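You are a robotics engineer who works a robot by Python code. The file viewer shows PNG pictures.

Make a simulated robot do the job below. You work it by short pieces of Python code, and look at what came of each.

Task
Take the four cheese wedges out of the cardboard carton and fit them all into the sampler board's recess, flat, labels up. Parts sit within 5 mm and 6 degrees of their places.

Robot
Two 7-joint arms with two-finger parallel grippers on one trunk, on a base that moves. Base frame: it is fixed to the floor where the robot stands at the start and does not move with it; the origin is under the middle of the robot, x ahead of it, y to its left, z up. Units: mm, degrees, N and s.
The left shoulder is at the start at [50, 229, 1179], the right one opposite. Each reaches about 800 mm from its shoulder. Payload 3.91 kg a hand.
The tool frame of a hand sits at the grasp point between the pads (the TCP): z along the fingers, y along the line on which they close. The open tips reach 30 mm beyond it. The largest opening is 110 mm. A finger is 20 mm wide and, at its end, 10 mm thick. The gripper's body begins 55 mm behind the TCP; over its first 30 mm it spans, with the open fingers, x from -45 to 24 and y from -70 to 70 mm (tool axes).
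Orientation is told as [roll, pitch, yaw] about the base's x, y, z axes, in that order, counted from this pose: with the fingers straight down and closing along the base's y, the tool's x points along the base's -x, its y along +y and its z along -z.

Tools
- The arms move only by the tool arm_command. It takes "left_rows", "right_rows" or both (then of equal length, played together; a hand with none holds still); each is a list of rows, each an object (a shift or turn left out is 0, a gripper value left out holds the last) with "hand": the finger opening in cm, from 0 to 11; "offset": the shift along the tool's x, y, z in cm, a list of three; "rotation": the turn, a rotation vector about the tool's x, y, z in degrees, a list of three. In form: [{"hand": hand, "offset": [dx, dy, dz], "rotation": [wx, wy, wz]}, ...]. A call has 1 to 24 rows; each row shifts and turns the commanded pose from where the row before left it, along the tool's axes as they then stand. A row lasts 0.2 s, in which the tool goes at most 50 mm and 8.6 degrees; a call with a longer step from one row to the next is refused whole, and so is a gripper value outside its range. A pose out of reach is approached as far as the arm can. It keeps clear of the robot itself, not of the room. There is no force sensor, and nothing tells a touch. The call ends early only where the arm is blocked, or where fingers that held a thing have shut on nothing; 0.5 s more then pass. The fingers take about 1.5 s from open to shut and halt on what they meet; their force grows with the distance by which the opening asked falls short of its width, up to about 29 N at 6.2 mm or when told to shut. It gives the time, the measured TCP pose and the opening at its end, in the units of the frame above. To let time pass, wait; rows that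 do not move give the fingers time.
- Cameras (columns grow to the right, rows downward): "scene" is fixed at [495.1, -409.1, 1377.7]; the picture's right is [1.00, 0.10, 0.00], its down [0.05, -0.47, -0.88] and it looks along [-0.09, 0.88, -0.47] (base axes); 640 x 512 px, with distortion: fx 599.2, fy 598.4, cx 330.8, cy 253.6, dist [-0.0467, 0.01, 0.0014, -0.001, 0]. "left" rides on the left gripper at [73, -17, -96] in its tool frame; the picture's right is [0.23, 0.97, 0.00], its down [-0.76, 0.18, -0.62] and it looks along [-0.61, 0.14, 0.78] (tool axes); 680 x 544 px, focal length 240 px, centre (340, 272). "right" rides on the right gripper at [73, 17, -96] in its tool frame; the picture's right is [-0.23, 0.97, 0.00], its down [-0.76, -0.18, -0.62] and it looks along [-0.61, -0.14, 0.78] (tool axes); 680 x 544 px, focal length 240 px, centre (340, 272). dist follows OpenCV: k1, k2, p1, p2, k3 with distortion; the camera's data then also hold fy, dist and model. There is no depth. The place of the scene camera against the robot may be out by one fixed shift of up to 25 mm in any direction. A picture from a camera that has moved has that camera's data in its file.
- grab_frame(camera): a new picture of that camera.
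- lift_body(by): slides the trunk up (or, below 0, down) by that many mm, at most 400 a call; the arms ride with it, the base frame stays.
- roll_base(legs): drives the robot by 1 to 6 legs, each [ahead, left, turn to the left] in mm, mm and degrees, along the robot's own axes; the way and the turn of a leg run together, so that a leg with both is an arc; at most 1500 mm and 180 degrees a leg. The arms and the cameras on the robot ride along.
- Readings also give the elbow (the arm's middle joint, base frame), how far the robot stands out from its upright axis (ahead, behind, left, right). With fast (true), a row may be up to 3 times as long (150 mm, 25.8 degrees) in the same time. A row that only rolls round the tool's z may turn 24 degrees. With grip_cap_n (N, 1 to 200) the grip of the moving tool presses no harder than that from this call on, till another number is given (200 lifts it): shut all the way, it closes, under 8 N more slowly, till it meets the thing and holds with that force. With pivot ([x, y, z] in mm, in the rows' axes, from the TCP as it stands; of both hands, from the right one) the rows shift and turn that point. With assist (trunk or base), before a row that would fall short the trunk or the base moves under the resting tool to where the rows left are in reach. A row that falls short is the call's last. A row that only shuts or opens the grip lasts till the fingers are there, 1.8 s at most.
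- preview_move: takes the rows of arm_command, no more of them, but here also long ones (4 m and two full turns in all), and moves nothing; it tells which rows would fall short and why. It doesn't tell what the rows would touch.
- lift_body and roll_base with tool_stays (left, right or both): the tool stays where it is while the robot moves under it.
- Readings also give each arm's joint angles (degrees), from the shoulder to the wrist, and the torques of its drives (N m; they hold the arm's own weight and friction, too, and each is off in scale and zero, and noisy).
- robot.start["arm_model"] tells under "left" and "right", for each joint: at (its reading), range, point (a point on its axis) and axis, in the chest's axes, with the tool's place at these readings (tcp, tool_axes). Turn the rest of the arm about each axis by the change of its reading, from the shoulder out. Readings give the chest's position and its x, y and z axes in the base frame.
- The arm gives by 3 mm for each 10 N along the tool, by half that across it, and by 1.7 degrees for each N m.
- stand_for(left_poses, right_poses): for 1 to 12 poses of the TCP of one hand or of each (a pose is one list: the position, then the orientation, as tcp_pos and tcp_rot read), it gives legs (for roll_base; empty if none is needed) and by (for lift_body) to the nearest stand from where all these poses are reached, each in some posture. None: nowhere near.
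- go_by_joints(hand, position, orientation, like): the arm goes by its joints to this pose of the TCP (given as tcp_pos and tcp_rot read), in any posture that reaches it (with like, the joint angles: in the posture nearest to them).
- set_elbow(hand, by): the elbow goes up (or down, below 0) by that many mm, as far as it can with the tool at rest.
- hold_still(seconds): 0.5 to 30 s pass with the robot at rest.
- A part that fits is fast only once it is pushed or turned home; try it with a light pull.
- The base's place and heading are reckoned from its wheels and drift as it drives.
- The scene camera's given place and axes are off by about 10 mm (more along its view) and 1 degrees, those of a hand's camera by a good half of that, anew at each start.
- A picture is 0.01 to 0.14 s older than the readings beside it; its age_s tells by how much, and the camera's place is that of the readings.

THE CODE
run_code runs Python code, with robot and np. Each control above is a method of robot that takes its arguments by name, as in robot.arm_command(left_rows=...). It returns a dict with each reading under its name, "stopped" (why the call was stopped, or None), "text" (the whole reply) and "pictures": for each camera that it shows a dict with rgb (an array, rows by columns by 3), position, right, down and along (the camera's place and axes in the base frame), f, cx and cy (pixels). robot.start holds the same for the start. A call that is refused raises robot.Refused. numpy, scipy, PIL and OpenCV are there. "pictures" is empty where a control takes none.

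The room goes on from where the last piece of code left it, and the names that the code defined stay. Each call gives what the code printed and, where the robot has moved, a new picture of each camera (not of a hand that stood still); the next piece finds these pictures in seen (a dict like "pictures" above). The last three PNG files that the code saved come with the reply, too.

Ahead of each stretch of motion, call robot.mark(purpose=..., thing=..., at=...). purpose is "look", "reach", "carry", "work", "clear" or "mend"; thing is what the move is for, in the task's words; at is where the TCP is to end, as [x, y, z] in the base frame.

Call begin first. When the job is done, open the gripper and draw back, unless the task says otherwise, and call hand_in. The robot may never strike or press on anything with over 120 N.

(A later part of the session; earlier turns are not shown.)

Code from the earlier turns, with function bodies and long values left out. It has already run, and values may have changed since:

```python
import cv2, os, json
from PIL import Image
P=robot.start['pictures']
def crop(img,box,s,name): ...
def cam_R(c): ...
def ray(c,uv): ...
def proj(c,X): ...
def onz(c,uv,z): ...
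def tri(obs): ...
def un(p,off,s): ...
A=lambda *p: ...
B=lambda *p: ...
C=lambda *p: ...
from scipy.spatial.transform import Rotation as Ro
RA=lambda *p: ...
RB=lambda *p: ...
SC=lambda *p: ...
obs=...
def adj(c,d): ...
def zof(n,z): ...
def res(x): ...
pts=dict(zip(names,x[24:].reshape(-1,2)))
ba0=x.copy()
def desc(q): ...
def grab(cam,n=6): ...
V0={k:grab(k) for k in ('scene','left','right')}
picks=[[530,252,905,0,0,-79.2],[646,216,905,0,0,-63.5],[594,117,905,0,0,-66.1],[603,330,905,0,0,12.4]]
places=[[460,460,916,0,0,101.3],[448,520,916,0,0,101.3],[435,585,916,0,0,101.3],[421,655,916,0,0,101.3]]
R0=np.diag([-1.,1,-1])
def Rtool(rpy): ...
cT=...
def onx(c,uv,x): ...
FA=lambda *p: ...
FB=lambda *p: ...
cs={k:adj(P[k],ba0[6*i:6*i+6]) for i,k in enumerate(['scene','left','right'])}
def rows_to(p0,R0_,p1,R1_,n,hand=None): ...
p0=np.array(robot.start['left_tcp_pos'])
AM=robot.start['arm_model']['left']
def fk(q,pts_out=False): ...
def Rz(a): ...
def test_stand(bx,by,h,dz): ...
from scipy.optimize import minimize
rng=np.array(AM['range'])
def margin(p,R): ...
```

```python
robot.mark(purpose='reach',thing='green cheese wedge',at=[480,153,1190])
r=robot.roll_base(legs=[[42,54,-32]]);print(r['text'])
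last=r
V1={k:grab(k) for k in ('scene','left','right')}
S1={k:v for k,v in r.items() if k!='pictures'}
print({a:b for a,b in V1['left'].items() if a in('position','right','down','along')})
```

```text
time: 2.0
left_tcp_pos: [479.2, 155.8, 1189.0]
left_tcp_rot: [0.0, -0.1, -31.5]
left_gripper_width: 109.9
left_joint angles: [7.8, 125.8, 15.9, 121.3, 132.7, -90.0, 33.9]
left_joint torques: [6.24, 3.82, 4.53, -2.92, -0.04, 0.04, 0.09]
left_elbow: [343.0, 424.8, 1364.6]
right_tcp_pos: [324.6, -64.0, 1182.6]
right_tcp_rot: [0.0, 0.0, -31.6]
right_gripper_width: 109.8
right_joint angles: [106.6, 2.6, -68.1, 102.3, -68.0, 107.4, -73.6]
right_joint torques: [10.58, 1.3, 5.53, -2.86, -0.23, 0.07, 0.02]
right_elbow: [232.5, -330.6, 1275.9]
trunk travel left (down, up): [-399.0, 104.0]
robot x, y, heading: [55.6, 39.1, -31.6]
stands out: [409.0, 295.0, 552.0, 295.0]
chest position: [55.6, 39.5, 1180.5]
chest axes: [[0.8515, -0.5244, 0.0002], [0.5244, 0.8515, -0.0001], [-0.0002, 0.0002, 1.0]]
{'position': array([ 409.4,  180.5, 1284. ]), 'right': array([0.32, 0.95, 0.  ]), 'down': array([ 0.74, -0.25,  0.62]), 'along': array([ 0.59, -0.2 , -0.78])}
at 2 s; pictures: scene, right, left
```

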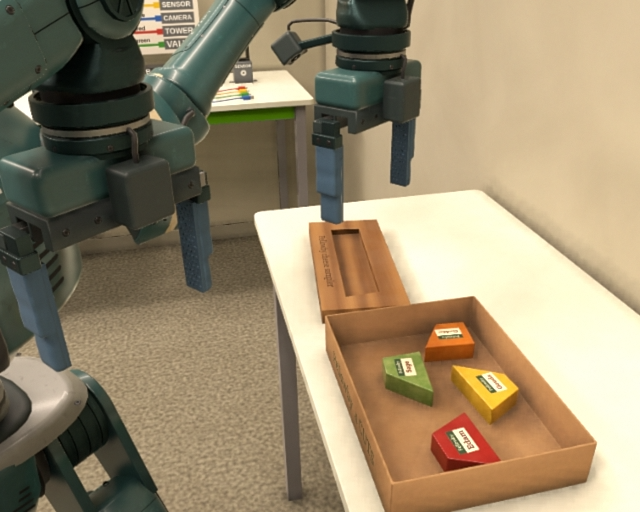

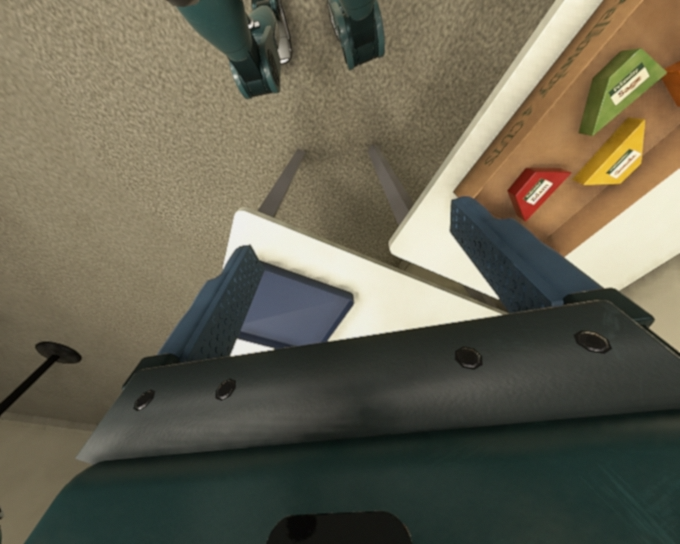

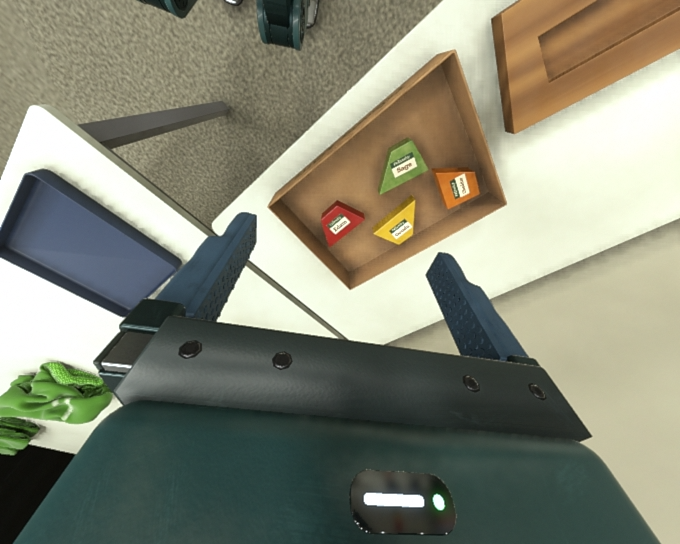

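```python
cmd={'p':np.array([479.2,155.8,1189.3]),'R':Rtool([0,0,-31.6])}
def mkrows(poses,p=None,R=None):
    p=cmd['p'] if p is None else p; R=cmd['R'] if R is None else R; rows=[]
    for p1,R1,h in poses:
        row={'offset':[float(v) for v in R.T@(np.array(p1)-p)/10],'rotation':[float(v) for v in np.degrees(Ro.from_matrix(R.T@R1).as_rotvec())]}
        if h is not None: row['hand']=float(h)/10
        rows.append(row);p,R=np.array(p1,float),R1
    return rows
def slerp(Ra,Rb,s): return Ra@Ro.from_rotvec(s*Ro.from_matrix(Ra.T@Rb).as_rotvec()).as_matrix()
def ease(n):
    w=np.ones(n)
    if n>=3: w[0]=.6;w[-1]=.45
    return np.cumsum(w)/w.sum()
def line(p1,R1,n,h=None,p=None,R=None):
    p=cmd['p'] if p is None else np.array(p,float); R=cmd['R'] if R is None else R
    return [(p+(np.array(p1,float)-p)*s,slerp(R,R1,s),h) for s in ease(n)]
LOG=[]
def run(poses,**kw):
    global last
    rows=mkrows(poses);t=robot.preview_move(left_rows=rows)['text']
    if 'every row is in reach' not in t: print('PREVIEW',t);raise RuntimeError('not in reach')
    r=robot.arm_command(left_rows=rows,**kw);last=r
    cmd['p'],cmd['R']=np.array(poses[-1][0],float),poses[-1][1]
    print('stopped',r['stopped'],'| cmd',cmd['p'],Ro.from_matrix(cmd['R']@R0).as_euler('xyz',degrees=True),'| read',r['left_tcp_pos'],r['left_tcp_rot'],'w',r['left_gripper_width'])
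    print('   q',r['left_joint angles'],'tau',r['left_joint torques'],'chest',r['chest position'],'t',r['time'])
    LOG.append((cmd['p'].copy(),cmd['R'].copy(),{k:v for k,v in r.items() if k!='pictures'}))
    if r['stopped']: print(r['text']);raise RuntimeError('stopped')
    return r
VIEWS={'v0':dict(V0,S={k:v for k,v in robot.start.items() if k!='pictures'}),'v1':dict(V1,S=S1)}
def snap(name):
    VIEWS[name]={'scene':grab('scene',4),'left':grab('left',5),'S':{k:v for k,v in last.items() if k!='pictures'},'cmd':(cmd['p'].copy(),cmd['R'].copy())}
robot.mark(purpose='reach',thing='green cheese wedge',at=[531,248,975])
run(line([531,248,975],Rtool([0,0,-79.2]),8,76))
snap('v2')
```

```text
stopped None | cmd [531. 248. 975.] [  0.    0.  -79.2] | read [531.0, 246.6, 975.6] [-0.2, -0.2, -79.2] w 76.1
   q [24.8, 107.8, -38.3, 125.3, 96.8, -70.7, -22.9] tau [5.05, 5.81, 5.19, -0.53, -0.11, 0.08, 0.02] chest [55.8, 39.4, 1180.4] t 4.1
at 4 s; pictures: scene, left
```

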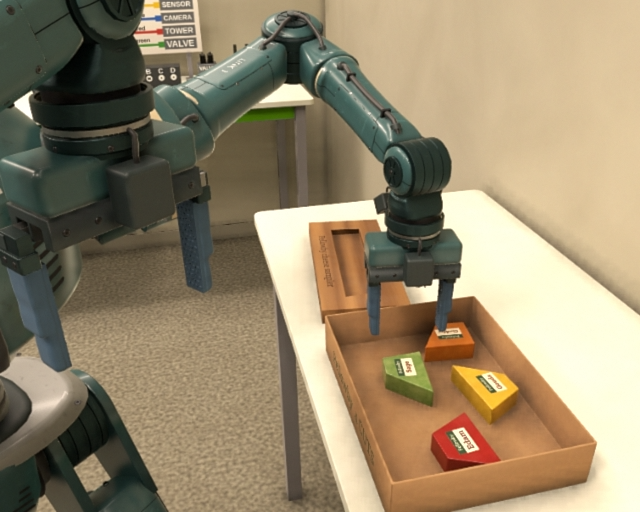

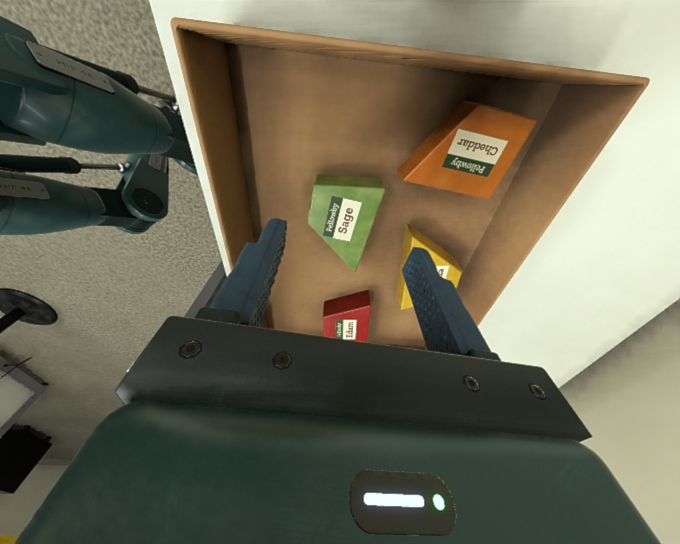

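```python
crop(VIEWS['v2']['left']['rgb'],(250,70,570,340),4,'a.png')
crop(VIEWS['v2']['scene']['rgb'],(350,255,490,375),8,'b.png')
crop(VIEWS['v1']['scene']['rgb'],(295,100,435,235),8,'c.png')
```

```text
at 4 s; pictures: a.png, b.png, c.png
```

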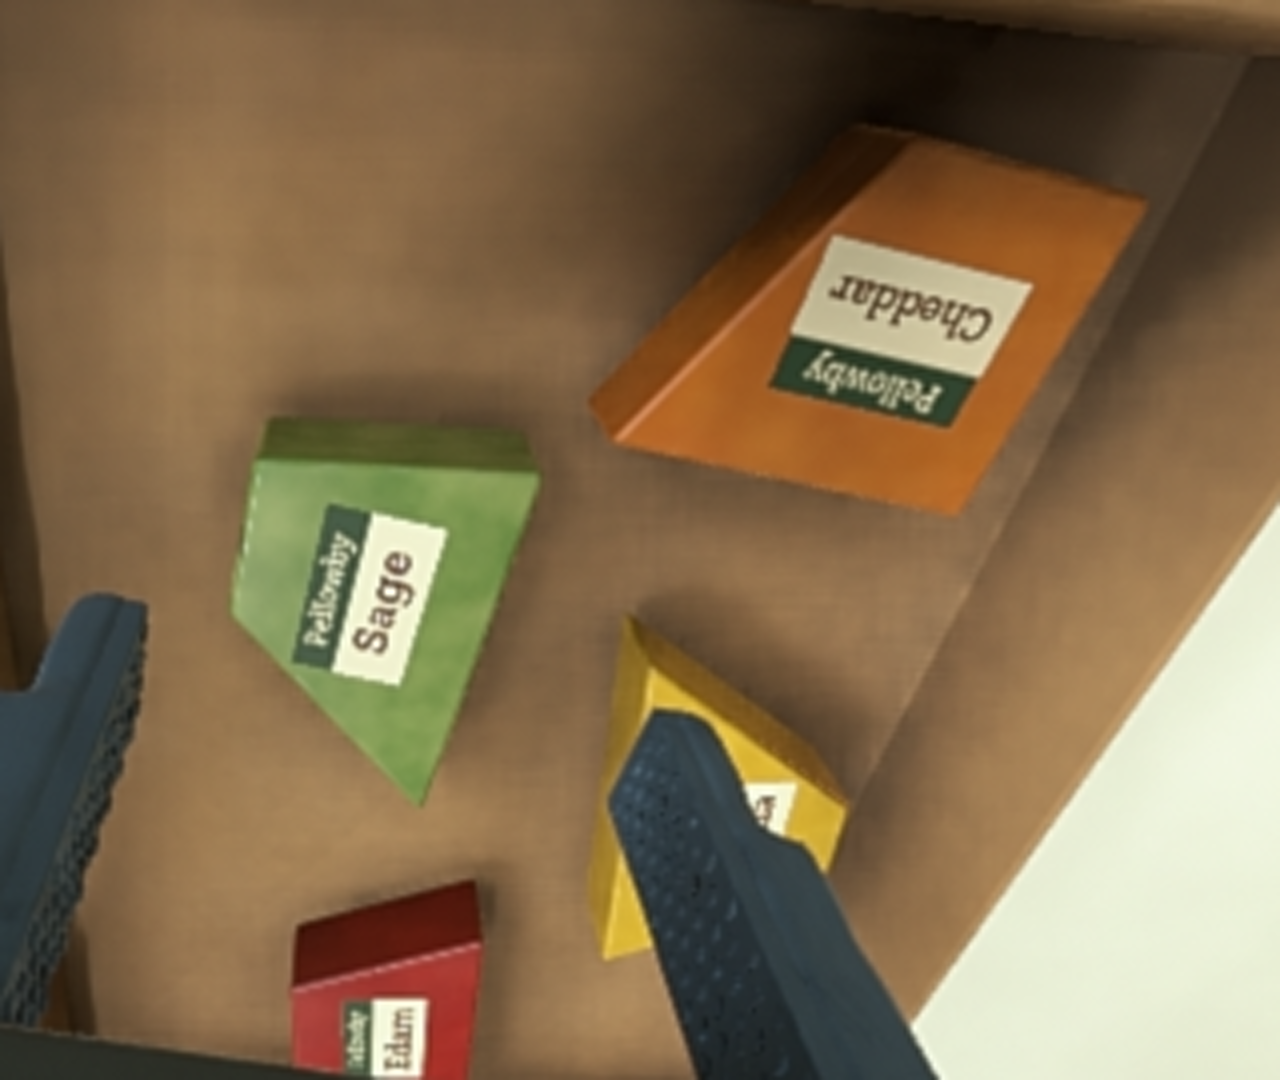

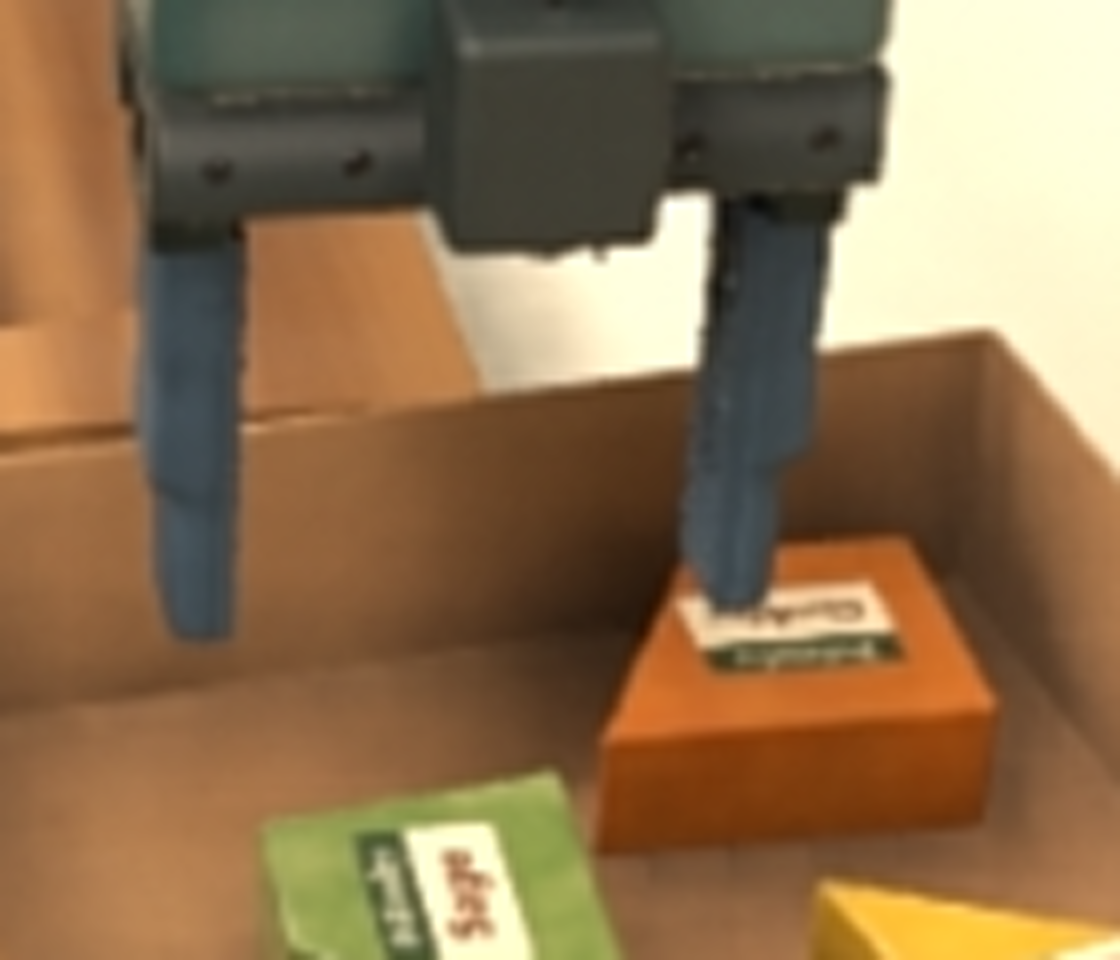

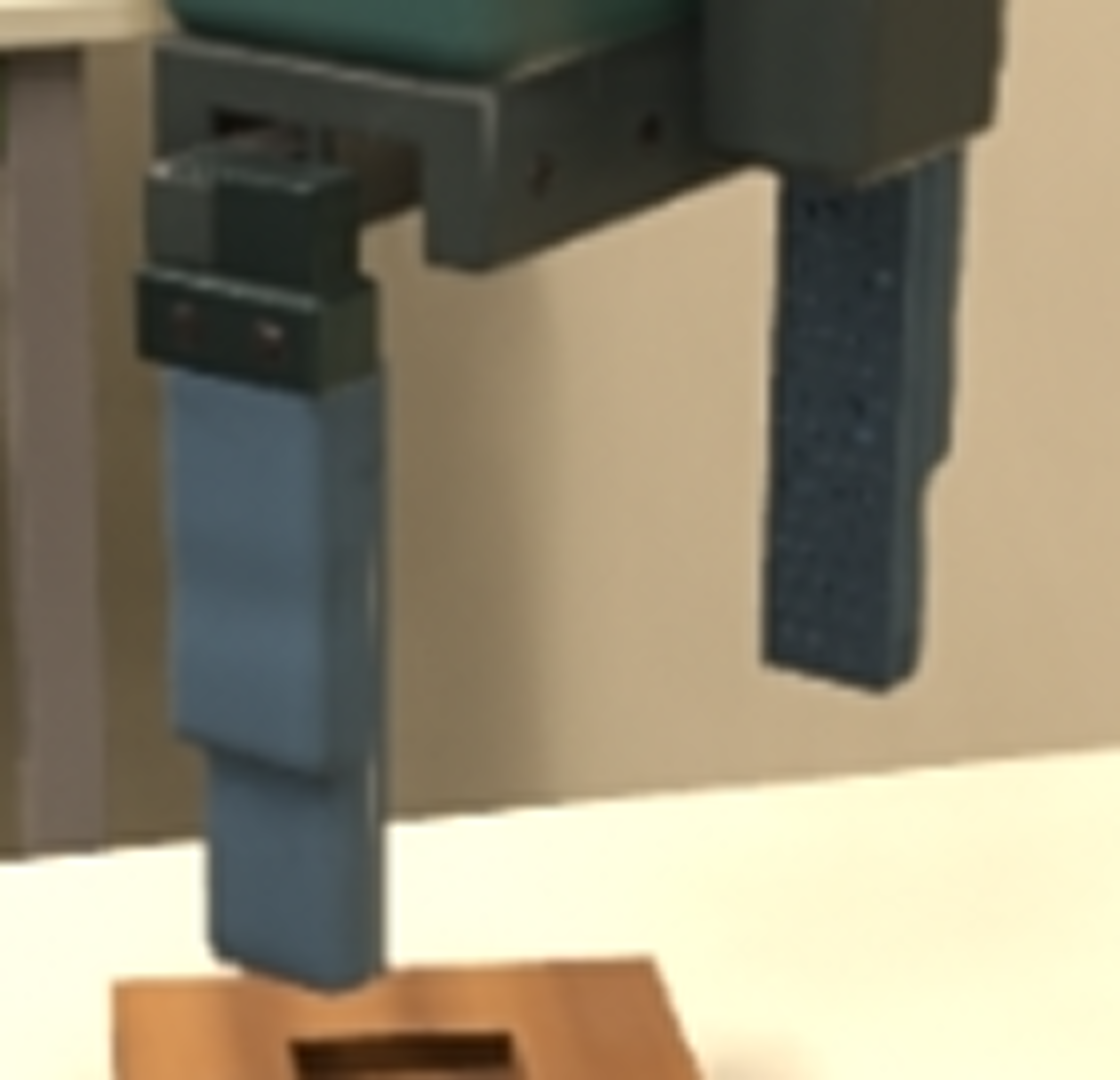

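```python
src=r'''
from scipy.ndimage import map_coordinates, gaussian_filter1d
import time
def R2(a): a=np.radians(a);return np.array([[np.cos(a),-np.sin(a)],[np.sin(a),np.cos(a)]])
def rv(d): return cv2.Rodrigues(np.radians(np.array(d,float)))[0]
def ortho(R): u,_,vt=np.linalg.svd(R);return u@vt
NOM={'left':(np.array([73.,-17,-95.5]),ortho(np.array([[0.2272,0.9738,0],[-0.7615,0.1776,-0.6233],[-0.607,0.1417,0.782]]))),
     'right':(np.array([73.,17,-95.5]),ortho(np.array([[-0.2272,0.9738,0],[-0.7615,-0.1776,-0.6233],[-0.607,-0.1417,0.782]])))}
_rp={}
def readpose(v,hand):
    if (v,hand) not in _rp:
        V=VIEWS[v];S=V['S'];p=np.array(S[hand+'_tcp_pos']);R=Rtool(S[hand+'_tcp_rot'])
        if hand in V:
            c=V[hand];Rb=ortho(cam_R(c).T@NOM[hand][1]);pb=np.array(c['position'])-Rb@NOM[hand][0]
            p=(p+pb)/2;R=ortho(R+Rb)
        _rp[v,hand]=(p,R)
    return _rp[v,hand]
def toolpose(M,v,hand='left'):
    p,R=readpose(v,hand);d=M['n_'+v+hand];p=p+d[:3];R=rv(d[3:])@R
    if v=='v0':
        o=M['odo'];Q=rv([0,0,o[2]]);p=Q@p+[o[0],o[1],0];R=Q@R
    return p,R
def camtool(M,k):
    d=M['c_'+k];t,Rc=NOM[k];return t+d[:3],rv(d[3:]).T@Rc
def camera(M,v,k):
    c={a:b for a,b in VIEWS[v][k].items() if a in('f','fy','cx','cy','dist')}
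    if k=='scene':
        d=M['c_scene'];c['position']=np.array(P['scene']['position'])+d[:3];Rw=rv(d[3:]).T@ortho(cam_R(P['scene']))
    else:
        p,R=toolpose(M,v,k);t,Rc=camtool(M,k);c['position']=p+R@t;Rw=Rc@R.T
    c['right'],c['down'],c['along']=Rw;return c
def wlocal(M,w):
    L,a,b=M['s_'+w];H=M['wh'][0]
    return np.array([[-L/2,-H/2],[L/2,-H/2],[L/2-b,H/2],[-L/2+a,H/2]])
def wedge3(M,v,w):
    st=STATE[v][w];q=wlocal(M,w);T=M['wh'][1]
    X=np.r_[np.c_[q,np.zeros(4)],np.c_[q,-T*np.ones(4)]];d=M[st]
    if st[0]=='h':
        X=X@(rv([d[4],d[5],0])@rv([0,0,d[2]])).T+[d[0],d[1],d[3]]
        p,R=toolpose(M,v);return X@(R@R0).T+p
    z=(M['z'][3] if st[0]=='p' else M['z'][4])+T
    return X@rv([0,0,d[2]]).T+[d[0],d[1],z]
def rect(d,ins=0):
    a,b=d[3]/2-ins,d[4]/2-ins;return np.array([[-a,-b],[a,-b],[a,b],[-a,b]])@R2(d[2]).T+d[:2]
def recess2(M):
    u0r,u0l,u1,vr,vl=M['rec'];d=M['board'];return np.array([[u0r,vr],[u1,vr],[u1,vl],[u0l,vl]])@R2(d[2]).T+d[:2]
def prism(q,zt,zb): return np.r_[np.c_[q,zt*np.ones(4)],np.c_[q,zb*np.ones(4)]]
def statics(M):
    z=M['z']
    return {'b':prism(rect(M['board']),z[1],z[0]),'r':prism(recess2(M),z[1],z[4]),'c':prism(rect(M['carton']),z[2],z[0]),'i':prism(rect(M['carton'],M['carton'][5]),z[2],z[3])}
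def geom(M,v,G=None):
    G=dict(statics(M) if G is None else G)
    for w in 'gyeo': G[w]=wedge3(M,v,w)
    return G
def fingerpt(M,v,hand,sx,sy):
    p,R=toolpose(M,v,hand);f=M['fin'];return p+R@np.array([sx*f[0],sy*(VIEWS[v]['S'][hand+'_gripper_width']/2+f[1]),f[2]])
def box3(p,R,x,y,z):
    q=np.array([[x[0],y[0]],[x[1],y[0]],[x[1],y[1]],[x[0],y[1]]]);return prism(q,z[1],z[0])@R.T+p
def planes(X):
    c=X.mean(0);out=[]
    for f in [(0,1,2),(4,5,6),(0,1,5),(1,2,6),(2,3,7),(3,0,4)]:
        n=np.cross(X[f[1]]-X[f[0]],X[f[2]]-X[f[0]]);n/=np.linalg.norm(n)
        if n@(c-X[f[0]])>0:n=-n
        out.append(np.r_[n,n@X[f[0]]])
    return np.array(out)
def occluders(M,v,G):
    O=[G[w] for w in 'gyeo']
    for a,b in(('c','i'),('b','r')):
        for i in range(4):
            j=(i+1)%4;O.append(prism(np.array([G[a][i,:2],G[a][j,:2],G[b][j,:2],G[b][i,:2]]),G[a][0,2],G[a][4,2]))
        O.append(prism(G[a][:4,:2],G[b][4,2],G[a][4,2]))
    O=[planes(X)-[0,0,0,.05] for X in O]
    for hand in('left','right'):
        if 'n_'+v+hand not in M: continue
        p,R=toolpose(M,v,hand);w=VIEWS[v]['S'][hand+'_gripper_width']/2
        for s in(1,-1):
            O+=[planes(box3(p,R,(-12,12),(s*(w-2),s*(w+12)),(0,32))),planes(box3(p,R,(-13,13),(s*(w-2),s*(w+17)),(-42,7))),planes(box3(p,R,(-16,16),(s*(w-2),s*(w+22)),(-70,-38)))]
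        O+=[planes(box3(p,R,(-25,23),(-56,56),(-130,-53))),planes(box3(p,R,(-47,0),(-20,20),(-100,-53)))]
    return O
def visible(o,X,O):
    ok=np.ones(len(X),bool);D=X-o
    for pl in O:
        den=D@pl[:,:3].T;num=pl[:,3]-pl[:,:3]@o
        t=num/np.where(abs(den)<1e-9,1e-9,den)
        t0=np.max(np.where(den<0,t,0),1);t1=np.min(np.where(den>=0,t,1),1)
        ok&=~(np.maximum(t0,0)<np.minimum(t1,1))
    return ok
EDG=[(i,(i+1)%4) for i in range(4)]+[(4+i,4+(i+1)%4) for i in range(4)]+[(i,i+4) for i in range(4)]
def undist(c,uv):
    K=np.array([[c['f'],0,c['cx']],[0,c.get('fy',c['f']),c['cy']],[0,0,1]])
    return cv2.undistortPoints(np.array(uv,float).reshape(-1,1,2),K,np.array(c.get('dist',np.zeros(5)),float))[:,0]
def vis_edges(M,v,k):
    c=camera(M,v,k);G=geom(M,v);O=occluders(M,v,G);h,w=VIEWS[v][k]['rgb'].shape[:2];out=[]
    for n,X in G.items():
        for i,j in EDG:
            L=np.linalg.norm(X[i]-X[j]);s=np.linspace(0,1,max(8,int(L*1.2)))[:,None];Y=X[i]+s*(X[j]-X[i])
            q=(Y-c['position'])@cam_R(c).T
            ok=(q[:,2]>30)&(np.hypot(q[:,0],q[:,1])<(0.8 if k=='scene' else 2)*q[:,2])
            if ok.sum()<3: continue
            Y=Y[ok];uv=proj(c,Y);ok=visible(c['position'],Y,O)&(uv[:,0]>5)&(uv[:,0]<w-6)&(uv[:,1]>5)&(uv[:,1]<h-6)
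            if ok.sum()>=3: out.append((n,i,j,uv[ok]))
    return c,out
def measure(M,v,k,rad=2.5,objs='brcigyeo'):
    from scipy.spatial import cKDTree
    c,E=vis_edges(M,v,k);img=VIEWS[v][k]['img'];res=[]
    for a,(n,i,j,uv) in enumerate(E):
        if n not in objs or (n=='i' and i<4) or (n in 'brc' and j==i+4): continue
        oth=np.concatenate([e[3] for b,e in enumerate(E) if b!=a and not(n=='c' and e[0]=='i' and e[1:3]==(i,j))])
        uv=uv[cKDTree(oth).query(uv)[0]>2.6]
        if len(uv)<5: continue
        d=uv[-1]-uv[0];L=np.linalg.norm(d)
        if L<5: continue
        d/=L;nn=np.array([-d[1],d[0]]);s=np.arange(-rad-2,rad+2.01,.25)
        Q=uv[:,None,:]+s[None,:,None]*nn
        I=np.stack([map_coordinates(img[:,:,ch],[Q[...,1],Q[...,0]],order=1) for ch in range(3)],-1)
        I=gaussian_filter1d(I,max(.5,1.5*len(uv)/L),axis=0,mode='nearest')
        g=np.linalg.norm(gaussian_filter1d(I,2.6,axis=1,order=1,mode='nearest'),axis=2)*4
        g=g[:,8:-8];s=s[8:-8];m=g.argmax(1);ok=(m>0)&(m<len(s)-1);m=np.clip(m,1,len(s)-2);ar=np.arange(len(m))
        y0,y1,y2=g[ar,m-1],g[ar,m],g[ar,m+1];off=s[m]+.25*.5*(y0-y2)/(y0-2*y1+y2-1e-9);ok&=y1>5
        if ok.sum()<max(5,.45*len(uv)): continue
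        pt=undist(c,uv[ok]+off[ok,None]*nn)*c['f'];t=pt@d;y=pt@nn;keep=np.ones(len(t),bool)
        keep=abs(off[ok]-np.median(off[ok]))<1.5
        for _ in range(4):
            if keep.sum()<4: break
            co=np.polyfit(t[keep],y[keep],1);e=y-np.polyval(co,t);keep=abs(e)<max(.25,2.5*np.median(abs(e))*1.48)
        if keep.sum()<5 or e[keep].std()>.45: continue
        tm,ts=t[keep].mean(),t[keep].std()
        pp=np.array([(tt*d+np.polyval(co,tt)*nn)/c['f'] for tt in(tm-ts,tm+ts)])
        sg=np.sqrt(.25**2+(2.5/np.median(y1[ok]))**2+.2/max(ts,1)+e[keep].var())
        if n=='c' and i<4: sg*=2.5
        res.append((n,i,j,np.c_[pp,np.ones(2)],sg))
    return res
def resid(M,views,detail=False):
    r=[];G0=statics(M);det=[]
    for v in views:
        G=geom(M,v,G0)
        for k in('scene','left','right'):
            if (v,k) not in EOBS and (v,k) not in POBS: continue
            c=camera(M,v,k);Rc=cam_R(c);E=EOBS.get((v,k),[])
            if E:
                A_=(np.array([G[e[0]][e[1]] for e in E])-c['position'])@Rc.T;B_=(np.array([G[e[0]][e[2]] for e in E])-c['position'])@Rc.T
                l=np.cross(A_,B_);l/=np.hypot(l[:,0],l[:,1])[:,None]
                d=np.einsum('ijk,ik->ij',np.array([e[3] for e in E]),l)*c['f'];r.append((d/np.array([e[4] for e in E])[:,None]).ravel())
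                if detail: det+=[(v,k,e[:3],dd,e[4]) for e,dd in zip(E,d)]
            Q=[o for o in POBS.get((v,k),[]) if o[0][0]=='f' or not E]
            if Q:
                X=[fingerpt(M,v,*o[0][1:]) if o[0][0]=='f' else G[o[0][0]][o[0][1]] for o in Q]
                d=proj(c,X)-np.array([o[1] for o in Q]);r.append((d/.5).ravel())
                if detail: det+=[(v,k,o[0],dd,.5) for o,dd in zip(Q,d)]
    return det if detail else np.concatenate(r)
def fit(keys=None,views=None,iters=6):
    views=views or list(STATE);keys=keys or list(M);sz=[len(M[k]) for k in keys];ix=np.cumsum([0]+sz)
    def dep(k,v):
        if k[:2]=='n_': return k in('n_'+v+'left','n_'+v+'right')
        if k=='odo': return v=='v0'
        if k[:2] in('p_','h_','q_'): return k in STATE[v].values()
        return True
    for it in range(iters):
        Hh=np.eye(ix[-1])*1e-4;g=np.zeros(ix[-1]);cost=0;N=0
        for v in views:
            r0=resid(M,[v]);J=np.zeros((len(r0),ix[-1]))
            for k,i0 in zip(keys,ix):
                if not dep(k,v): continue
                for a in range(len(M[k])):
                    M[k][a]+=1e-3;J[:,i0+a]=(resid(M,[v])-r0)/1e-3;M[k][a]-=1e-3
            w=1/(1+(r0/1.8)**2) if ROB else 1/np.sqrt(1+(r0/2)**2);Hh+=J.T@(J*w[:,None]);g+=J.T@(w*r0);cost+=(w*r0**2).sum();N+=len(r0)
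        for k,i0 in zip(keys,ix):
            if k in PRI:
                mu,sg=PRI[k];n=len(M[k]);sl=np.arange(i0,i0+n);Hh[sl,sl]+=1/np.array(sg,float)**2;g[sl]+=(M[k]-mu)/np.array(sg,float)**2
        dx=-np.linalg.solve(Hh,g)
        for k,i0 in zip(keys,ix): M[k]+=dx[i0:i0+len(M[k])]
        if abs(dx).max()<.02: break
    sd=np.sqrt(np.diag(np.linalg.inv(Hh)));print('chi2/N',round(cost/N,2),N,'it',it+1)
    return {k:sd[i0:i0+len(M[k])] for k,i0 in zip(keys,ix)}
def addview(v,state,hands=('left',)):
    STATE[v]=dict(state)
    for h in hands: M['n_'+v+h]=np.zeros(6);PRI['n_'+v+h]=(np.zeros(6),[.45]*3+[.08]*3)
def overlay(v,k,box,s,name):
    c,E=vis_edges(M,v,k);x0,y0,x1,y1=box
    im=cv2.resize(VIEWS[v][k]['rgb'][y0:y1,x0:x1],None,fx=s,fy=s,interpolation=cv2.INTER_CUBIC).copy()
    for n,i,j,uv in E:
        for p in uv[::2]: cv2.circle(im,tuple(int(round(t)) for t in (p-[x0,y0]+.5)*s-.5),1,(0,255,255),-1)
    for sx in(1,-1):
        for sy in(1,-1):
            p=proj(c,fingerpt(M,v,'left',sx,sy))[0];cv2.circle(im,tuple(int(round(t)) for t in (p-[x0,y0]+.5)*s-.5),3,(255,0,255),1)
    Image.fromarray(im).save(name)
'''
exec(src)
IDX={'g3':0,'g2':1,'g1':2,'g4':3,'y1':0,'y4':1,'y3':2,'y2':3,'e4':0,'e1':1,'e2':2,'e3':3,'o1':0,'o2':1,'o3':2,'o4':3}
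def key(n):
    b=4 if n.endswith('_bot') else 0;n=n.replace('_bot','')
    return (n[0],(IDX[n] if n in IDX else {'nr':0,'fr':1,'fl':2,'nl':3}[n[2:]])+b)
M={'c_scene':np.zeros(6),'c_left':np.zeros(6),'c_right':np.zeros(6),'odo':np.zeros(3),'fin':np.array([10.,0,30]),'wh':np.array([53.,24]),'z':np.array([858,882.4,916.8,862,872.5]),
 'board':np.array([440,557,101.3,334,139.7]),'rec':np.array([-117.5,-128.5,128.5,-27.7,27.7]),'carton':np.array([575.6,204.3,108.7,309.5,228,3.])}
PRI={'c_scene':(np.zeros(6),[15]*3+[1]*3),'c_left':(np.zeros(6),[5]*3+[.6]*3),'c_right':(np.zeros(6),[5]*3+[.6]*3),'odo':(np.zeros(3),[4,4,.7]),'fin':(np.array([10.,0,30]),[1,.4,.3])}
for w in 'gyeo':
    q=np.array([pts[n] for n in sorted([n for n in IDX if n[0]==w],key=IDX.get)]);e=q[1]-q[0];L=np.linalg.norm(e);e/=L
    M['s_'+w]=np.array([L,(q[3]-q[0])@e,(q[1]-q[2])@e]);M['p_'+w]=np.r_[(q[0]+q[1])/2+26.5*np.array([-e[1],e[0]]),np.degrees(np.arctan2(e[1],e[0]))]
STATE={};cur={w:'p_'+w for w in 'gyeo'}
addview('v0',cur,('left','right'));addview('v1',cur,('left','right'));addview('v2',cur)
POBS={};EOBS={}
def po(v,k,n,uv): POBS.setdefault((v,k),[]).append((key(n) if isinstance(n,str) else n,np.array(uv,float)))
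for c,n,uv in obs: po('v0',c,n,uv)
H2=lambda *p:un(p,(250,70),4)
for n,p in dict(g1=(255,460),g2=(541,472),g3=(421,806),g4=(230,612),g1_bot=(268,418),g2_bot=(527,430),o1=(614,443),o2=(961,516),o3=(1148,202),o4=(917,138),o1_bot=(589,402),o4_bot=(853,124),y1=(648,665),y1_bot=(627,612),y2=(848,808),y4=(605,962),e1=(482,941),e2=(293,992),e1_bot=(475,880),e2_bot=(297,927)).items(): po('v2','left',n,H2(*p))
po('v2','left','c_fl',(172,17));po('v2','left','c_fr',(650,78))
for n,p in dict(c_fl=(455,50),c_fr=(507,205),c_nr=(350,290),c_nl=(268,207),b_nr=(513,134)).items(): po('v1','left',n,p)
F=lambda sx,sy,h='left':('f',h,sx,sy)
for n,p in [(F(1,-1),(256.2,215.0)),(F(-1,-1),(256.0,241.6)),(F(1,1),(438.6,252.0)),(F(-1,1),(425.6,275.2))]: po('v1','left',n,p)
for n,p in [(F(1,-1),(146,603)),(F(1,1),(654,709)),(F(-1,1),(608,802))]: po('v2','left',n,H2(*p))
for n,p in [(F(1,1),(762,662)),(F(-1,1),(886,694)),(F(-1,-1),(386,977))]: po('v1','scene',n,un(p,(295,100),8))
for n,p in [(F(-1,-1),(232,639)),(F(-1,1),(712,612)),(F(1,1),(684,552))]: po('v2','scene',n,un(p,(350,255),8))
for n,p in [(F(1,1),(626,542)),(F(-1,1),(686,544)),(F(1,1,'right'),(297,881)),(F(-1,1,'right'),(370,884))]: po('v0','scene',n,un(p,(80,0),4))
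ROB=False;t=time.time();sd=fit(iters=15);print(time.time()-t)
def show(keys=None):
    for k in keys or M: print(k,M[k],'+-',sd.get(k))
show()
for d in resid(M,list(STATE),True):
    if abs(d[3]).max()>.9 or d[2][0]=='f': print(d)
```

```text
chi2/N 0.49 250 it 5
0.43930578231811523
c_scene [ 5.53  9.83 11.61  0.45 -0.26  0.61] +- [1.57 1.88 1.33 0.07 0.13 0.1 ]
c_left [ 4.11 -6.34 -0.25  0.08 -0.01  0.05] +- [0.41 0.38 0.53 0.1  0.12 0.1 ]
c_right [-3.33 -1.16  4.27  0.28 -0.69  0.19] +- [1.95 2.29 1.83 0.24 0.24 0.18]
odo [ 0.22  1.48 -0.21] +- [1.11 1.52 0.13]
fin [ 9.38  0.89 29.99] +- [0.12 0.18 0.3 ]
wh [52.78 24.26] +- [0.23 0.31]
z [860.68 885.39 918.93 865.48 875.64] +- [0.9  0.91 0.71 0.78 1.51]
board [440.56 546.61 101.06 329.31 137.99] +- [0.98 1.1  0.17 1.22 0.7 ]
rec [-118.99 -129.34  124.09  -27.83   27.57] +- [0.8  0.79 0.86 0.55 0.54]
carton [573.6  199.   108.56 306.9  226.54   3.  ] +- [  0.52   0.5    0.14   0.89   0.78 100.  ]
s_g [82.46 40.26 10.24] +- [0.52 0.6  0.44]
p_g [531.31 229.28 100.24] +- [0.45 0.52 0.3 ]
s_y [92.4  41.9  19.28] +- [0.56 0.58 0.74]
p_y [637.01 218.57 -63.25] +- [0.62 0.59 0.3 ]
s_e [88.2  29.79 19.91] +- [1.38 1.63 0.82]
p_e [593.76 106.87 113.67] +- [0.79 0.92 0.63]
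s_o [70.89 29.05  0.85] +- [0.46 0.42 0.51]
p_o [588.07 318.13  12.14] +- [0.56 0.53 0.28]
n_v0left [-0.14  0.02 -0.15  0.01 -0.06 -0.01] +- [0.42 0.43 0.39 0.07 0.07 0.08]
n_v0right [ 0.14 -0.   -0.14 -0.01  0.01 -0.01] +- [0.42 0.43 0.39 0.08 0.08 0.08]
n_v1left [0.31 0.28 0.24 0.03 0.05 0.01] +- [0.38 0.4  0.36 0.07 0.07 0.07]
n_v1right [0. 0. 0. 0. 0. 0.] +- [0.45 0.45 0.45 0.08 0.08 0.08]
n_v2left [-0.32 -0.31  0.04 -0.01  0.   -0.01] +- [0.38 0.41 0.41 0.07 0.07 0.07]
('v0', 'scene', ('c', 6), array([ 0.07, -0.94]), 0.5)
('v0', 'scene', ('f', 'left', 1, 1), array([ 0.91, -0.45]), 0.5)
('v0', 'scene', ('f', 'left', -1, 1), array([-0.54, -0.75]), 0.5)
('v0', 'scene', ('f', 'right', 1, 1), array([-0.26,  0.03]), 0.5)
('v0', 'scene', ('f', 'right', -1, 1), array([ 0.11, -0.14]), 0.5)
('v0', 'left', ('g', 2), array([-1.03,  0.31]), 0.5)
('v0', 'left', ('g', 3), array([-1.22, -0.32]), 0.5)
('v0', 'right', ('e', 3), array([0.38, 1.32]), 0.5)
('v1', 'scene', ('f', 'left', 1, 1), array([-0.05,  0.29]), 0.5)
('v1', 'scene', ('f', 'left', -1, 1), array([-0.49, -0.02]), 0.5)
('v1', 'scene', ('f', 'left', -1, -1), array([-0.35,  0.11]), 0.5)
('v1', 'left', ('f', 'left', 1, -1), array([ 0.12, -0.54]), 0.5)
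('v1', 'left', ('f', 'left', -1, -1), array([-0.15,  0.8 ]), 0.5)
('v1', 'left', ('f', 'left', 1, 1), array([-0.3 , -0.04]), 0.5)
('v1', 'left', ('f', 'left', -1, 1), array([-0.49, -0.65]), 0.5)
('v2', 'scene', ('f', 'left', -1, -1), array([0.16, 0.34]), 0.5)
('v2', 'scene', ('f', 'left', -1, 1), array([0.19, 0.07]), 0.5)
('v2', 'scene', ('f', 'left', 1, 1), array([ 0.16, -0.6 ]), 0.5)
('v2', 'left', ('f', 'left', 1, -1), array([0.41, 0.32]), 0.5)
('v2', 'left', ('f', 'left', 1, 1), array([ 0.13, -0.07]), 0.5)
('v2', 'left', ('f', 'left', -1, 1), array([ 0.02, -0.03]), 0.5)
at 4 s; pictures: none, as the robot has not moved
```

```python
ROB=True
VK=[('v0','scene'),('v0','left'),('v0','right'),('v1','left'),('v1','right'),('v2','left')]
for rad in (2.5,1.75):
    for v,k in VK: EOBS[v,k]=measure(M,v,k,rad)
    sd=fit(iters=12)
print({k:len(e) for k,e in EOBS.items()})
show()
for d in resid(M,list(STATE),True):
    if abs(d[3]).max()>2.2*d[4]: print(d)
def gaps(v):
    G=geom(M,v);d=M['carton']
    for w in 'gyeo':
        q=(G[w][:4,:2]-d[:2])@R2(d[2]);print(w,'far',d[3]/2-d[5]-q[:,0],'right',q[:,1]+d[4]/2-d[5])
gaps('v2')
overlay('v2','left',(160,0,670,345),3,'a.png');overlay('v0','scene',(295,205,615,512),4,'b.png');overlay('v0','left',(220,190,560,330),4,'c.png')
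```

```text
chi2/N 0.4 408 it 12
chi2/N 0.33 418 it 4
{('v0', 'scene'): 43, ('v0', 'left'): 31, ('v0', 'right'): 27, ('v1', 'left'): 35, ('v1', 'right'): 28, ('v2', 'left'): 28}
c_scene [ 5.23  9.4  11.36  0.48 -0.24  0.53] +- [1.36 1.53 1.19 0.06 0.11 0.09]
c_left [ 4.49 -6.37 -0.18 -0.07 -0.03  0.07] +- [0.35 0.33 0.51 0.08 0.11 0.1 ]
c_right [-5.   -3.17  4.05  0.42 -0.43  0.25] +- [1.19 1.27 1.19 0.13 0.14 0.12]
odo [ 0.14  0.88 -0.15] +- [0.94 1.26 0.1 ]
fin [ 9.4   0.91 29.99] +- [0.13 0.17 0.3 ]
wh [53.27 25.02] +- [0.17 0.17]
z [861.17 885.88 918.8  864.91 875.86] +- [0.82 0.78 0.68 0.73 0.88]
board [440.58 546.28 101.28 329.05 139.49] +- [0.89 0.97 0.15 1.01 0.51]
rec [-119.06 -129.47  123.86  -27.67   28.3 ] +- [0.61 0.59 0.56 0.26 0.24]
carton [573.68 198.19 108.54 308.97 229.05   3.36] +- [0.5  0.47 0.14 0.82 0.68 0.3 ]
s_g [84.   41.57 10.  ] +- [0.4  0.51 0.4 ]
p_g [531.39 228.11 100.25] +- [0.41 0.44 0.25]
s_y [92.51 40.59 19.62] +- [0.4  0.47 0.54]
p_y [636.85 217.95 -63.34] +- [0.55 0.52 0.21]
s_e [89.05 29.76 19.99] +- [0.69 0.97 0.58]
p_e [593.67 106.55 113.5 ] +- [0.58 0.62 0.33]
s_o [70.69 29.04 -0.02] +- [0.37 0.47 0.54]
p_o [587.59 317.99  12.03] +- [0.53 0.52 0.3 ]
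n_v0left [-0.17  0.1  -0.33 -0.01  0.01  0.02] +- [0.4  0.42 0.37 0.07 0.06 0.07]
n_v0right [ 0.17 -0.09 -0.3  -0.02  0.01 -0.05] +- [0.4  0.42 0.37 0.07 0.07 0.07]
n_v1left [ 0.28  0.18  0.36  0.08  0.02 -0.03] +- [0.35 0.38 0.35 0.06 0.06 0.06]
n_v1right [-0.03  0.06  0.12  0.01 -0.01  0.04] +- [0.42 0.42 0.42 0.07 0.07 0.07]
n_v2left [-0.25 -0.26  0.14 -0.07  0.01 -0.01] +- [0.37 0.39 0.4  0.07 0.07 0.06]
('v0', 'scene', ('c', 2, 3), array([-1.73, -1.84]), np.float64(0.689826784614544))
('v0', 'left', ('c', 1, 2), array([-1.59, -1.55]), np.float64(0.7139536829539204))
('v2', 'left', ('y', 3, 0), array([-1.18, -0.33]), np.float64(0.2868525259157259))
g far [154.7   71.58  73.79 105.89] right [121.44 109.34 163.49 168.17]
y far [110.44 202.01 175.06 143.09] right [77.89 64.81 14.85 19.41]
e far [286.41 197.7  222.22 261.38] right [ 90.95  98.66 150.   146.6 ]
o far [64.41 72.43 19.5  14.78] right [98.02 27.79 21.73 63.13]
at 4 s; pictures: a.png, b.png, c.png
```

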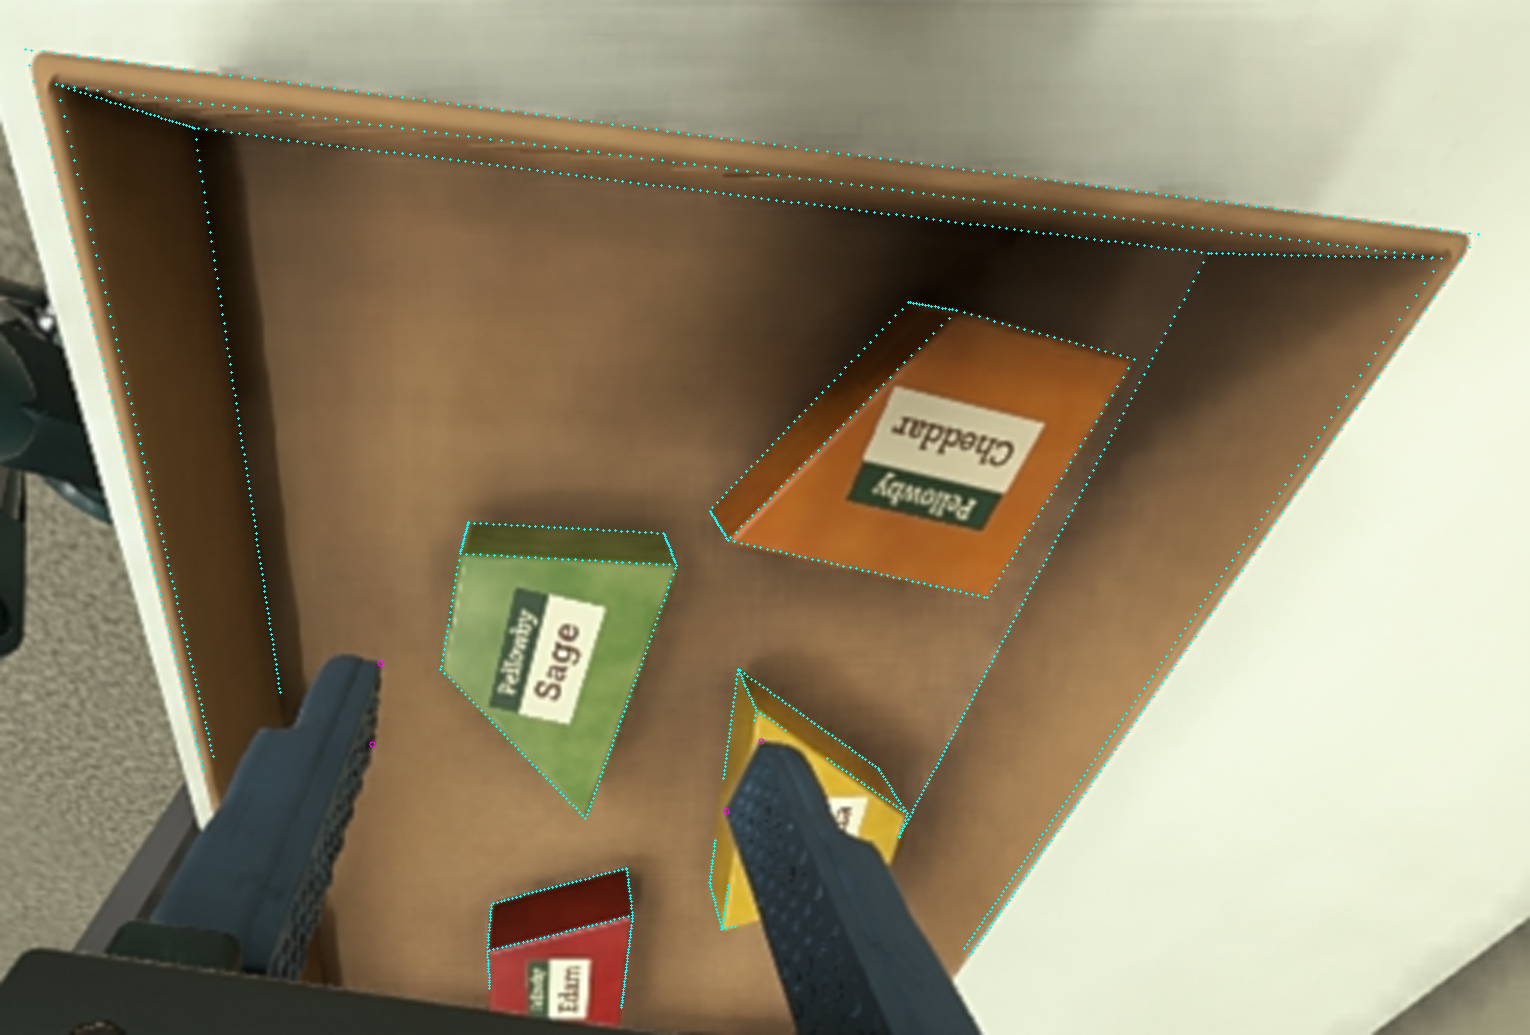

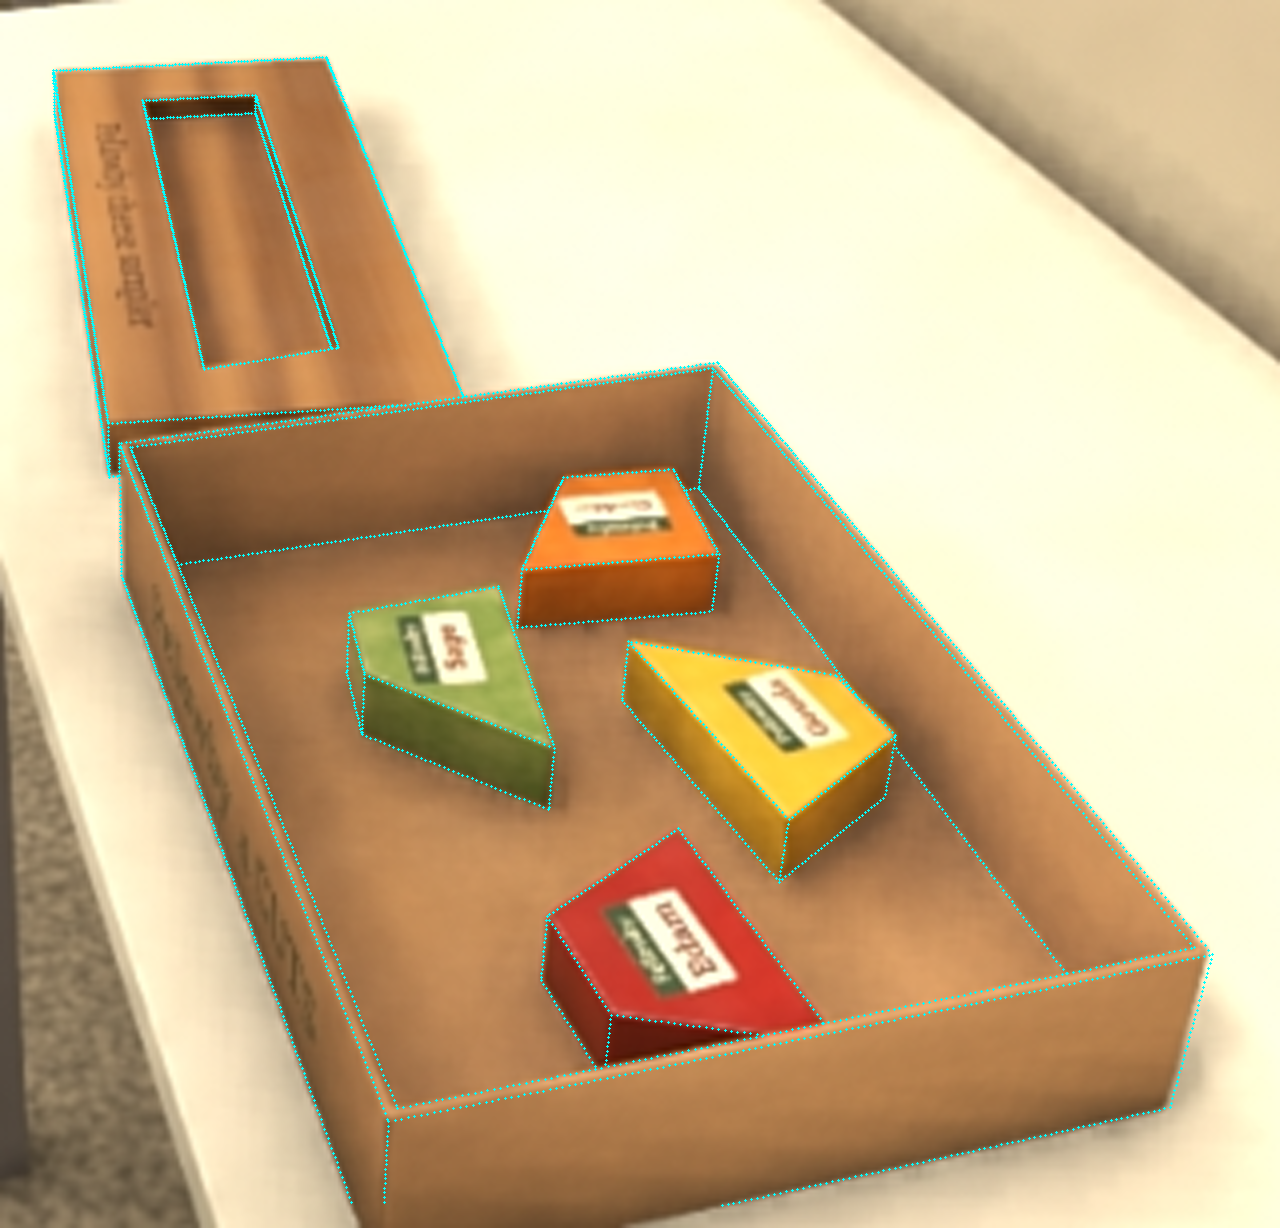

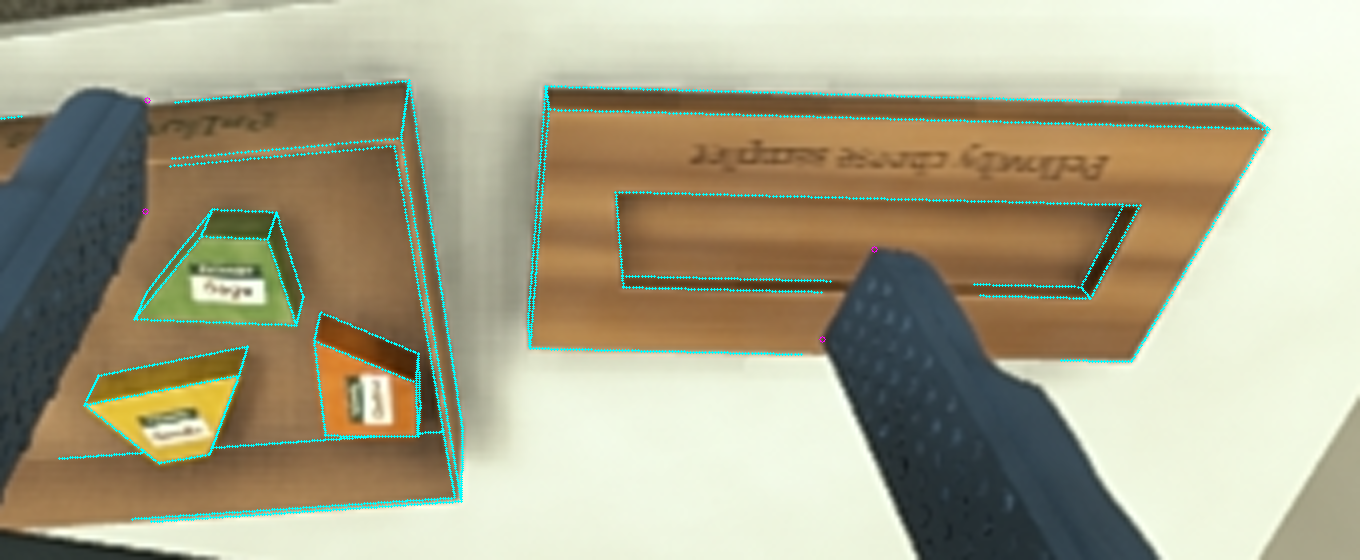

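```python
def rpy(R): return Ro.from_matrix(R@R0).as_euler('xyz',degrees=True)
def tocmd(v,p,R,g=1.0):
    pe,Re=toolpose(M,v);pc,Rc=VIEWS[v]['cmd']
    return np.array(p)+g*(pc-pe),slerp(np.eye(3),Rc@Re.T,g)@R
pe,Re=toolpose(M,'v2');print('est',pe,rpy(Re))
DEPTH=12.
def grasp_pose(w,gx,flip):
    d=M['p_'+w];xy=d[:2]+R2(d[2])@[gx,0]
    return np.r_[xy,M['z'][3]+M['wh'][1]-DEPTH+30],Rtool([0,0,d[2]-(180 if flip else 0)])
pg,Rg=grasp_pose('g',12,True);print(pg,rpy(Rg))
pc,Rc=tocmd('v2',pg,Rg,.7)
robot.mark(purpose='reach',thing='green cheese wedge',at=[float(a) for a in pg])
run(line(pc,Rc,4,68)+[(pc,Rc,0)],grip_cap_n=15)
snap('v3')
```

```text
est [531.12 246.91 974.93] [ -0.19  -0.21 -79.26]
[529.25 239.92 907.93] [  0.     0.   -79.75]
stopped None | cmd [529.17 240.69 907.98] [  0.13   0.15 -79.7 ] | read [530.1, 240.2, 907.5] [0.2, 0.1, -79.8] w 53.6
   q [18.9, 99.8, -41.9, 123.5, 85.1, -66.0, -18.7] tau [5.96, 5.9, 5.37, 0.41, -0.05, 0.01, 0.05] chest [55.9, 39.5, 1180.4] t 6.3
at 6 s; pictures: scene, left
```

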